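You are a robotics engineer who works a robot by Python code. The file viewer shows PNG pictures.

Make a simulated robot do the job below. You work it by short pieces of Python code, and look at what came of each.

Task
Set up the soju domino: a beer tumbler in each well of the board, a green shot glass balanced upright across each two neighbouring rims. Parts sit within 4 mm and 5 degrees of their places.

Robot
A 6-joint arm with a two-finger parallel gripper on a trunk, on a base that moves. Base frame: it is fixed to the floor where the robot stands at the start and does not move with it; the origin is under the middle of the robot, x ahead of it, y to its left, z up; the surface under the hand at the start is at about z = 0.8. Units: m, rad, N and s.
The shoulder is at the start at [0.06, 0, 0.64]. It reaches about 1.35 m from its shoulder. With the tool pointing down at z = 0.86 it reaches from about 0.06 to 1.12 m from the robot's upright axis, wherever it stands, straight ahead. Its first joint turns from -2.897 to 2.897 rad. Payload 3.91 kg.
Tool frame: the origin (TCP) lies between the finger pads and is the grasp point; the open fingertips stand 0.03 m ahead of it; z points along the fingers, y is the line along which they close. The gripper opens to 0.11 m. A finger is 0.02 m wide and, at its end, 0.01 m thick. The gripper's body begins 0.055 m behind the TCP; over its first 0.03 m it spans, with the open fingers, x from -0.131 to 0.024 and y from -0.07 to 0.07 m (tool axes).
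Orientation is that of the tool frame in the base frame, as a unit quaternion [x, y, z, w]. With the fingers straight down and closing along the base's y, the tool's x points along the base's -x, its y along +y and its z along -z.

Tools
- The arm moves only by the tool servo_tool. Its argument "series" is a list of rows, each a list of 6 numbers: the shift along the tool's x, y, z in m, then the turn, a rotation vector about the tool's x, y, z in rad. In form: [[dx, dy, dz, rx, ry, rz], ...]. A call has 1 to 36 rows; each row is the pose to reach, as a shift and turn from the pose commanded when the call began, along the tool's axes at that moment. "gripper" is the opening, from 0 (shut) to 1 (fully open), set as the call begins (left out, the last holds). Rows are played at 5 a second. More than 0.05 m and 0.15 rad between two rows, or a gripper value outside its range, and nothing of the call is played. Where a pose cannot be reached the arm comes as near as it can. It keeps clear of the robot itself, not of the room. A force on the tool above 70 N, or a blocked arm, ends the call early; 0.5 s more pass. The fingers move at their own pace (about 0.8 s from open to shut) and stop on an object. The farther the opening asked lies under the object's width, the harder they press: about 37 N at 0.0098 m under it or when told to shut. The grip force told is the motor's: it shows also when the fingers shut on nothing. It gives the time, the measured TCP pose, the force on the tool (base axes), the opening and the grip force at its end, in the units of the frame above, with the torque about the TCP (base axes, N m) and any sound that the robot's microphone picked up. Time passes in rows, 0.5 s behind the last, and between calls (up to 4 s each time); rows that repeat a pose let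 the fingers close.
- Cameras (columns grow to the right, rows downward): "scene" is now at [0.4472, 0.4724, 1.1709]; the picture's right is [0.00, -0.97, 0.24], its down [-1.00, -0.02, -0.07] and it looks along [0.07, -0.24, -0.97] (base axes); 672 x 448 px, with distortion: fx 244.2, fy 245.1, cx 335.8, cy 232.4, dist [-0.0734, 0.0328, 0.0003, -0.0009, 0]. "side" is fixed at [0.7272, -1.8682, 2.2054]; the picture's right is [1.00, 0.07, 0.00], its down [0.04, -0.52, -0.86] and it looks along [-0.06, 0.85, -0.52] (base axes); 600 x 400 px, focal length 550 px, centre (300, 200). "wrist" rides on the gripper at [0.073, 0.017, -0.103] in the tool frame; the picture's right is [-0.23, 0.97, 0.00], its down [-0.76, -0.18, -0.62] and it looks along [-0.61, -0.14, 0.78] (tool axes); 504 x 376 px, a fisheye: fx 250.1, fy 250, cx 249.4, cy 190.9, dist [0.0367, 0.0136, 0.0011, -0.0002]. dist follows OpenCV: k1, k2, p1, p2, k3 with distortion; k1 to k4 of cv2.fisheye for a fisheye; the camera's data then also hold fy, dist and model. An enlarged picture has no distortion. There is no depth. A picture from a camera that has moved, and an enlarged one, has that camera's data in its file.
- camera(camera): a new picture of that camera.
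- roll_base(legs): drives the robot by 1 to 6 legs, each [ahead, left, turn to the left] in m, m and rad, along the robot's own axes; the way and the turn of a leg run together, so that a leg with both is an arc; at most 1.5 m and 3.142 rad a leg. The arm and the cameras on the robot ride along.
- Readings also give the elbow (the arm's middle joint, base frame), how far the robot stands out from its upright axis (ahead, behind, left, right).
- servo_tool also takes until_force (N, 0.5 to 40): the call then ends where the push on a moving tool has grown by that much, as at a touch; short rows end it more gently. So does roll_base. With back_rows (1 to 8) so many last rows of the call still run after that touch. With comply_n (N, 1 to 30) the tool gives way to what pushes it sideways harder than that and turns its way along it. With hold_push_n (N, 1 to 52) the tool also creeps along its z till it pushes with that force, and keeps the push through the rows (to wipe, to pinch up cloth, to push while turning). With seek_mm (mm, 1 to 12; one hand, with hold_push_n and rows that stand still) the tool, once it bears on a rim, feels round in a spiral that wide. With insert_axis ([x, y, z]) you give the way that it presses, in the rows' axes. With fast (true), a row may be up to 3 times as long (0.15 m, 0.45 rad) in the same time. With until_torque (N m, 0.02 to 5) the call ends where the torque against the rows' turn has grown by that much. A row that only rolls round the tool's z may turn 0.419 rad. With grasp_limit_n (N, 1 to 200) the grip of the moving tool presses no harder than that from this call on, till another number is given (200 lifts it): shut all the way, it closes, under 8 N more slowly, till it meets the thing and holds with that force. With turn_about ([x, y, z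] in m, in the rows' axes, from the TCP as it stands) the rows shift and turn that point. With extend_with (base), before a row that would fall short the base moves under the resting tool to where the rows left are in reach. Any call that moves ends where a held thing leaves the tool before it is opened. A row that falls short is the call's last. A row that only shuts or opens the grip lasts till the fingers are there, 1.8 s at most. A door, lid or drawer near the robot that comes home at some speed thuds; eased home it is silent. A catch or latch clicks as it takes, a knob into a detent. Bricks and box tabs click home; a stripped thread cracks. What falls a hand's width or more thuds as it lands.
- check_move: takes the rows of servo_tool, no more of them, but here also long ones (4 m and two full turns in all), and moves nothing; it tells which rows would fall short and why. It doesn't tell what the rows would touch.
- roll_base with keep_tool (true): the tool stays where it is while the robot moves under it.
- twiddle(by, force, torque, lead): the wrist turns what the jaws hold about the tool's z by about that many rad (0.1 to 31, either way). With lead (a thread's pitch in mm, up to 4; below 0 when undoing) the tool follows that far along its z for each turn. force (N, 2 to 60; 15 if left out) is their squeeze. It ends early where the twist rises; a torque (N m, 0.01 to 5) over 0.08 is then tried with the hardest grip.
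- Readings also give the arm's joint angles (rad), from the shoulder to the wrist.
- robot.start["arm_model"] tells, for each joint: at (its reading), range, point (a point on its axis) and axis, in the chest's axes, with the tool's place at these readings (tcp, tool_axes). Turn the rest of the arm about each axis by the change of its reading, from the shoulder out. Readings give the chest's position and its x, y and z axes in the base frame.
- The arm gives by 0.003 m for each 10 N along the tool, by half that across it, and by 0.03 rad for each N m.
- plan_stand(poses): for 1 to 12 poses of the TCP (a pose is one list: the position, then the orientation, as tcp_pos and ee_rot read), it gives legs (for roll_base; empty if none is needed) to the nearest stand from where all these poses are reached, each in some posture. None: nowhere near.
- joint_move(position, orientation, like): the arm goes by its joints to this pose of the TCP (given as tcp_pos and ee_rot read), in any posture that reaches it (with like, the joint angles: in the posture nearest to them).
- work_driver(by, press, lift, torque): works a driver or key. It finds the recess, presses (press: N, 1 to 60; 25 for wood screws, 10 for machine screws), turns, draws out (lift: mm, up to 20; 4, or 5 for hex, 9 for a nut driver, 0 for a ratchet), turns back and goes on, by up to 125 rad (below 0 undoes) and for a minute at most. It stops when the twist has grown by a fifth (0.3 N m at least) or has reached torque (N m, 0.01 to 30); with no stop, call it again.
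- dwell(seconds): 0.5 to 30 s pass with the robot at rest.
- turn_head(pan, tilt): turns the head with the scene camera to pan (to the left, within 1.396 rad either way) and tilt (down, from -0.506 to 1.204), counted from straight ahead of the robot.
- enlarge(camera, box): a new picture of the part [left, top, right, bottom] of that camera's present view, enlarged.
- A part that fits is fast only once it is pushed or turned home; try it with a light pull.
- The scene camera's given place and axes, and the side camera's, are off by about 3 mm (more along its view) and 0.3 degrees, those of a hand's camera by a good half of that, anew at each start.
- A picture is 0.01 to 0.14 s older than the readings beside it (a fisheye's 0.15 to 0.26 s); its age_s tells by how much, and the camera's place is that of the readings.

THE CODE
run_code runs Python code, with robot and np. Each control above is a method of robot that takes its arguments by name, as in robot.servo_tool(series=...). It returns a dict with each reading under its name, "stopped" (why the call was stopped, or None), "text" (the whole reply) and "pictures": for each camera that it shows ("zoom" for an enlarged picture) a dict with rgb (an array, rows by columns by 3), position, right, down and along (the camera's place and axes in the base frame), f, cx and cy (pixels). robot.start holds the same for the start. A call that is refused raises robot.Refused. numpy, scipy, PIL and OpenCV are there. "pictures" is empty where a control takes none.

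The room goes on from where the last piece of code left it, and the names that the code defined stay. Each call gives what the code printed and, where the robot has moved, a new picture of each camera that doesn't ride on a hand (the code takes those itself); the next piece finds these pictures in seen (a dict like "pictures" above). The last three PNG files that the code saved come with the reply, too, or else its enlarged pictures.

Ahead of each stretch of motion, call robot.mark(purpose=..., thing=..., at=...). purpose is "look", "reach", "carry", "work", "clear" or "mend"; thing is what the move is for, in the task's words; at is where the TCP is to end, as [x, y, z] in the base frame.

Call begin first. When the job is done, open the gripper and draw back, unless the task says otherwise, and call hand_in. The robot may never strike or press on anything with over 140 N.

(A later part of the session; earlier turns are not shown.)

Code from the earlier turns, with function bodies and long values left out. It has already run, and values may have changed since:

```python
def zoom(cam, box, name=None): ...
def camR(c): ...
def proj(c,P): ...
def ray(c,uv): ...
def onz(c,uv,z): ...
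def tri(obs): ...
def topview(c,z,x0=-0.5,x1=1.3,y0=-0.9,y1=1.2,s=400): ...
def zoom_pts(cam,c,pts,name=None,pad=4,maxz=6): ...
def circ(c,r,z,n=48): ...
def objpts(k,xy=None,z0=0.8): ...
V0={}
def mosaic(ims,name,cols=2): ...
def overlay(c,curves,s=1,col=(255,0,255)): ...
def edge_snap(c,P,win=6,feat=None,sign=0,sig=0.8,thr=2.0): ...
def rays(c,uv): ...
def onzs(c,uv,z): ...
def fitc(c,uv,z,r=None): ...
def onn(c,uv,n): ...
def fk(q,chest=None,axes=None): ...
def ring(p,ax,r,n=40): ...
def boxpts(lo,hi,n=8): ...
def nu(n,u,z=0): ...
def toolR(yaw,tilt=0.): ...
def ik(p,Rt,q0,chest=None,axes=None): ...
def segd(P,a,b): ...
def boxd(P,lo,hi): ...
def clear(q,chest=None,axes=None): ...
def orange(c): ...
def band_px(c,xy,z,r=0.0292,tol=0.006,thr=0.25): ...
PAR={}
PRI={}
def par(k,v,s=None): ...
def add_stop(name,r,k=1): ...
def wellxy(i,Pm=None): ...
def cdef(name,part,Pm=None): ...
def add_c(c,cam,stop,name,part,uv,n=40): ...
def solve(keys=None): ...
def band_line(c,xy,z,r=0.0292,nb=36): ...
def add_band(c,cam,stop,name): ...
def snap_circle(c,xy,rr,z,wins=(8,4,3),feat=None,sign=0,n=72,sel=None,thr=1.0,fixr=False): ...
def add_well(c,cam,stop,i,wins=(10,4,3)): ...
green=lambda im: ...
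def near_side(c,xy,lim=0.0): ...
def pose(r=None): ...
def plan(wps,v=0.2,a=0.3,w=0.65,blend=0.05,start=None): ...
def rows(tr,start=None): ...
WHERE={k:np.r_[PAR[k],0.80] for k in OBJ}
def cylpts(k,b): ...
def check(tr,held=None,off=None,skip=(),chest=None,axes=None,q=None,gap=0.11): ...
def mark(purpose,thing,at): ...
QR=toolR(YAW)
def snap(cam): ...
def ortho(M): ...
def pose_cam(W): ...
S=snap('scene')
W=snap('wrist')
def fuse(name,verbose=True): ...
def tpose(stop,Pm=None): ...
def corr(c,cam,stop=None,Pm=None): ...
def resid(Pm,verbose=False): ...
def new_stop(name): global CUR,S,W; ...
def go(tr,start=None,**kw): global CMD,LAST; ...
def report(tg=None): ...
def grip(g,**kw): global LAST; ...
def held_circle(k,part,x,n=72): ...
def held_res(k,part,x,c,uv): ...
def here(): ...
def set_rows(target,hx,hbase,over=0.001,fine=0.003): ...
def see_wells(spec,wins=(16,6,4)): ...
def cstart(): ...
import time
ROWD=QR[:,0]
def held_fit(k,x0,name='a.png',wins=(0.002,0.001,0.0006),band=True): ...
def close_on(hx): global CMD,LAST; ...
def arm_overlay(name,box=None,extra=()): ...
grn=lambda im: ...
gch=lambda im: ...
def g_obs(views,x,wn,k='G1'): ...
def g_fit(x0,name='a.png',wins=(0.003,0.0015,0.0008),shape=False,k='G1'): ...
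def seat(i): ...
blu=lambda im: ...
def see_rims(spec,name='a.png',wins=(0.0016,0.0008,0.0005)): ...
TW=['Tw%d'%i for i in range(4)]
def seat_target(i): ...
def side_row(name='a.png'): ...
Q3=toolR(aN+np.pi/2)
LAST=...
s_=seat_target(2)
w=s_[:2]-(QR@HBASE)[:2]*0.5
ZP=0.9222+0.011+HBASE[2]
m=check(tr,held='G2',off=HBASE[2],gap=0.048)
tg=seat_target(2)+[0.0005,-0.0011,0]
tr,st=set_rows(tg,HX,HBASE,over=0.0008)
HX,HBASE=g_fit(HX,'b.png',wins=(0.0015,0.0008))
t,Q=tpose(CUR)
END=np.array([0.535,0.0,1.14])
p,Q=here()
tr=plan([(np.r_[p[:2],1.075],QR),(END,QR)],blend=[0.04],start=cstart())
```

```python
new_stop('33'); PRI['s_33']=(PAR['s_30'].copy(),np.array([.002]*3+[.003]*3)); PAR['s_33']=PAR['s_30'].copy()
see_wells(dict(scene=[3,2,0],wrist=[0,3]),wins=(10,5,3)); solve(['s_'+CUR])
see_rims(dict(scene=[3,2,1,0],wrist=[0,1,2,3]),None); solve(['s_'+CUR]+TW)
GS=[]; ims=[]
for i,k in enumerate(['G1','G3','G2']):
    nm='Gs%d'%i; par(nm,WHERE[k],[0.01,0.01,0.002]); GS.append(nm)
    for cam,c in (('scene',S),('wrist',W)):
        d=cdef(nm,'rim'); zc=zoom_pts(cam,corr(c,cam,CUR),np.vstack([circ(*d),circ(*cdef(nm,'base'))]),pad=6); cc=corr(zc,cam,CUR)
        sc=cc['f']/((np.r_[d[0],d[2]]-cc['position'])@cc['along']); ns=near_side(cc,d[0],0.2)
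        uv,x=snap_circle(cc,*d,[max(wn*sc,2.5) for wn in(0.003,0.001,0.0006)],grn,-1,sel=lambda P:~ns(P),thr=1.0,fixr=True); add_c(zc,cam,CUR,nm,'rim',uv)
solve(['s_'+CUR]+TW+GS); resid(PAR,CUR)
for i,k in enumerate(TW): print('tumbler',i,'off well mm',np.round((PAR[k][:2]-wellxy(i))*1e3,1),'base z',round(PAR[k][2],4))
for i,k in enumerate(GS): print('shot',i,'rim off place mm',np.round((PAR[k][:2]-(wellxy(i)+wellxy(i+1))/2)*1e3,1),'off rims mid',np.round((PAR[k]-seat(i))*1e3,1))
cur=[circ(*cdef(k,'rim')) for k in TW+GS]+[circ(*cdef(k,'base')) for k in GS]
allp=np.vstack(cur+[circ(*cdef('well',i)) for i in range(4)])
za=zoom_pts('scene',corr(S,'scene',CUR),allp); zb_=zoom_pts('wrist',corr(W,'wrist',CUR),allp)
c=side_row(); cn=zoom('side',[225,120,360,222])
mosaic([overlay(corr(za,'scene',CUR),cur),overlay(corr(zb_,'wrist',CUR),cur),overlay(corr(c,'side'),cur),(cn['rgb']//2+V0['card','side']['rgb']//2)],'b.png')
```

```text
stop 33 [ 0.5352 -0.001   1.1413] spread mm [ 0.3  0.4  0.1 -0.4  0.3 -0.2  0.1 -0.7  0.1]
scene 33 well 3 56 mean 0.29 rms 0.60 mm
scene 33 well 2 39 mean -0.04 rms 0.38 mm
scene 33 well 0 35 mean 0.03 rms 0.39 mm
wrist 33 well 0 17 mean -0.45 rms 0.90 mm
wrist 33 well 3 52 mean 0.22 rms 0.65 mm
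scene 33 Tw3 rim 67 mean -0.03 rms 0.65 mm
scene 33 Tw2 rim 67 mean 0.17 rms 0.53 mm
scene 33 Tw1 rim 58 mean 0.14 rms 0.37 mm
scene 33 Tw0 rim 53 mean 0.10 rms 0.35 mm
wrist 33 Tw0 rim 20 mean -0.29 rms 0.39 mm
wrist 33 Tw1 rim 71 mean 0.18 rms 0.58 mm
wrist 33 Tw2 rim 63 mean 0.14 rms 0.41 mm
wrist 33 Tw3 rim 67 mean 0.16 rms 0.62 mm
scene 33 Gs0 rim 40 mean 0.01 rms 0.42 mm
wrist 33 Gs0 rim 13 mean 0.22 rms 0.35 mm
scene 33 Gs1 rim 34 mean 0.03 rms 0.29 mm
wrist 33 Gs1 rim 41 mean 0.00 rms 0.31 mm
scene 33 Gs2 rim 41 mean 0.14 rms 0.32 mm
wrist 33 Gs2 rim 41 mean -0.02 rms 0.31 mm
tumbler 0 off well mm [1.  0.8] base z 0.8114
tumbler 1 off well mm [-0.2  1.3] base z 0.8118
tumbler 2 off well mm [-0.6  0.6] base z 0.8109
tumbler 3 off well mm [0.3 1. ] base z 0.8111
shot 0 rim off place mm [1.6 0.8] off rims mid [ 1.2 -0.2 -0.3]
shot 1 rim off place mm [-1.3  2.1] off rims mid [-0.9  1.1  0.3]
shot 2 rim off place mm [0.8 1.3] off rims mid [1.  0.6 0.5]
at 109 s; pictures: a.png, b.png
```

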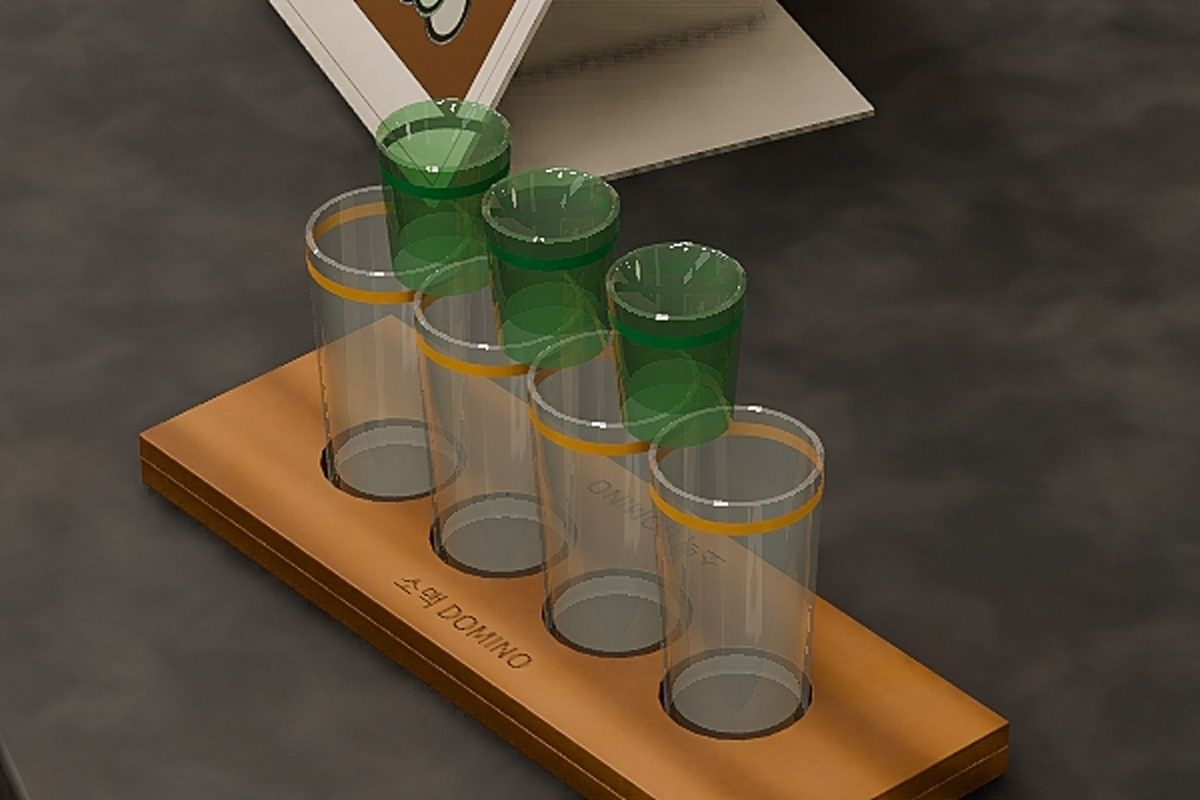

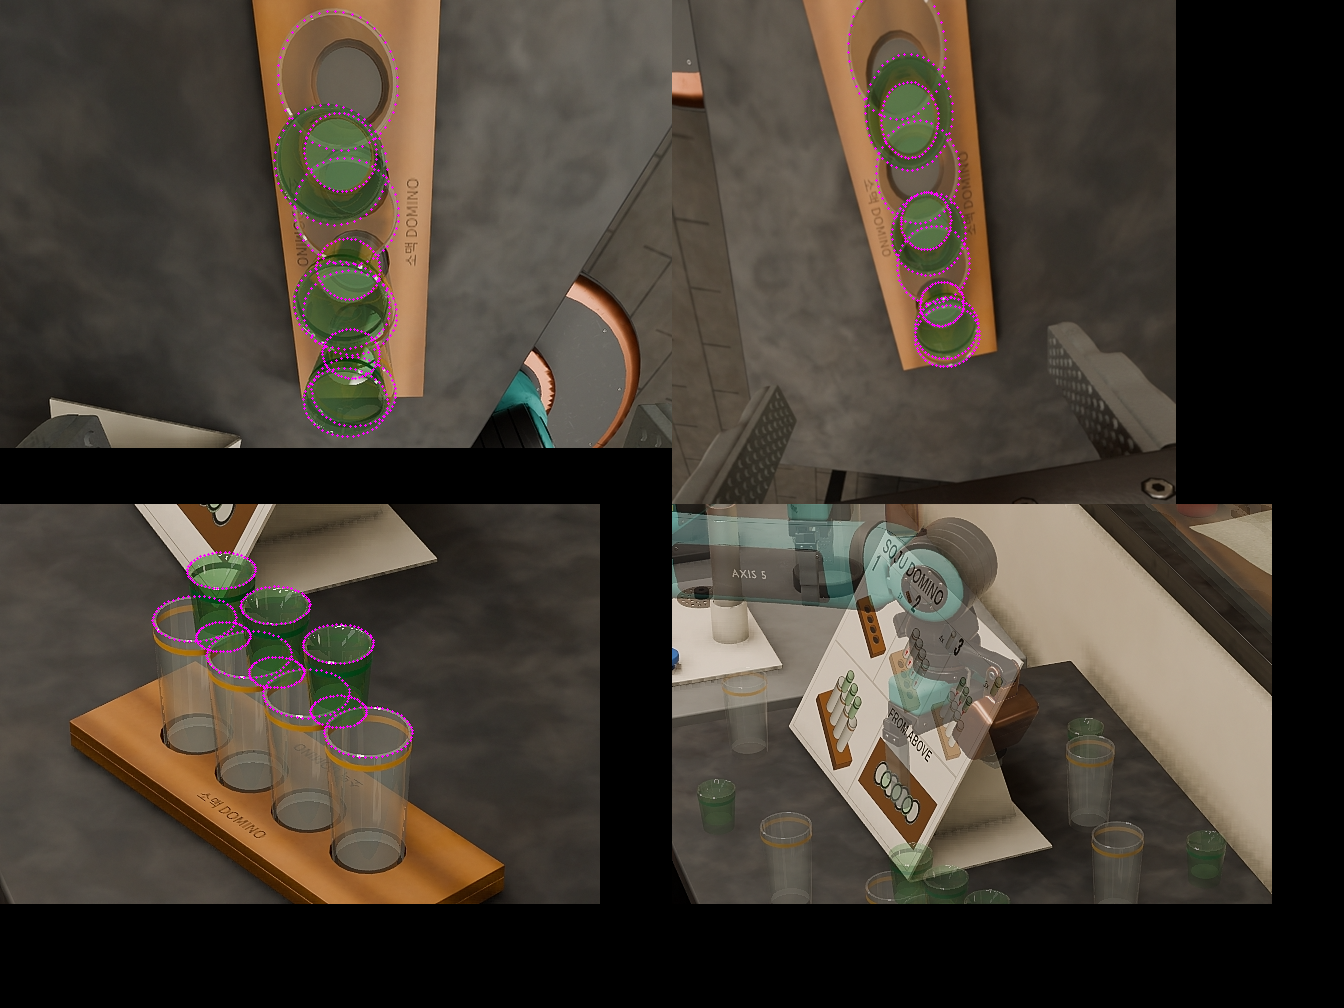

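Request:
hand_in()

```text
Handed in.
```

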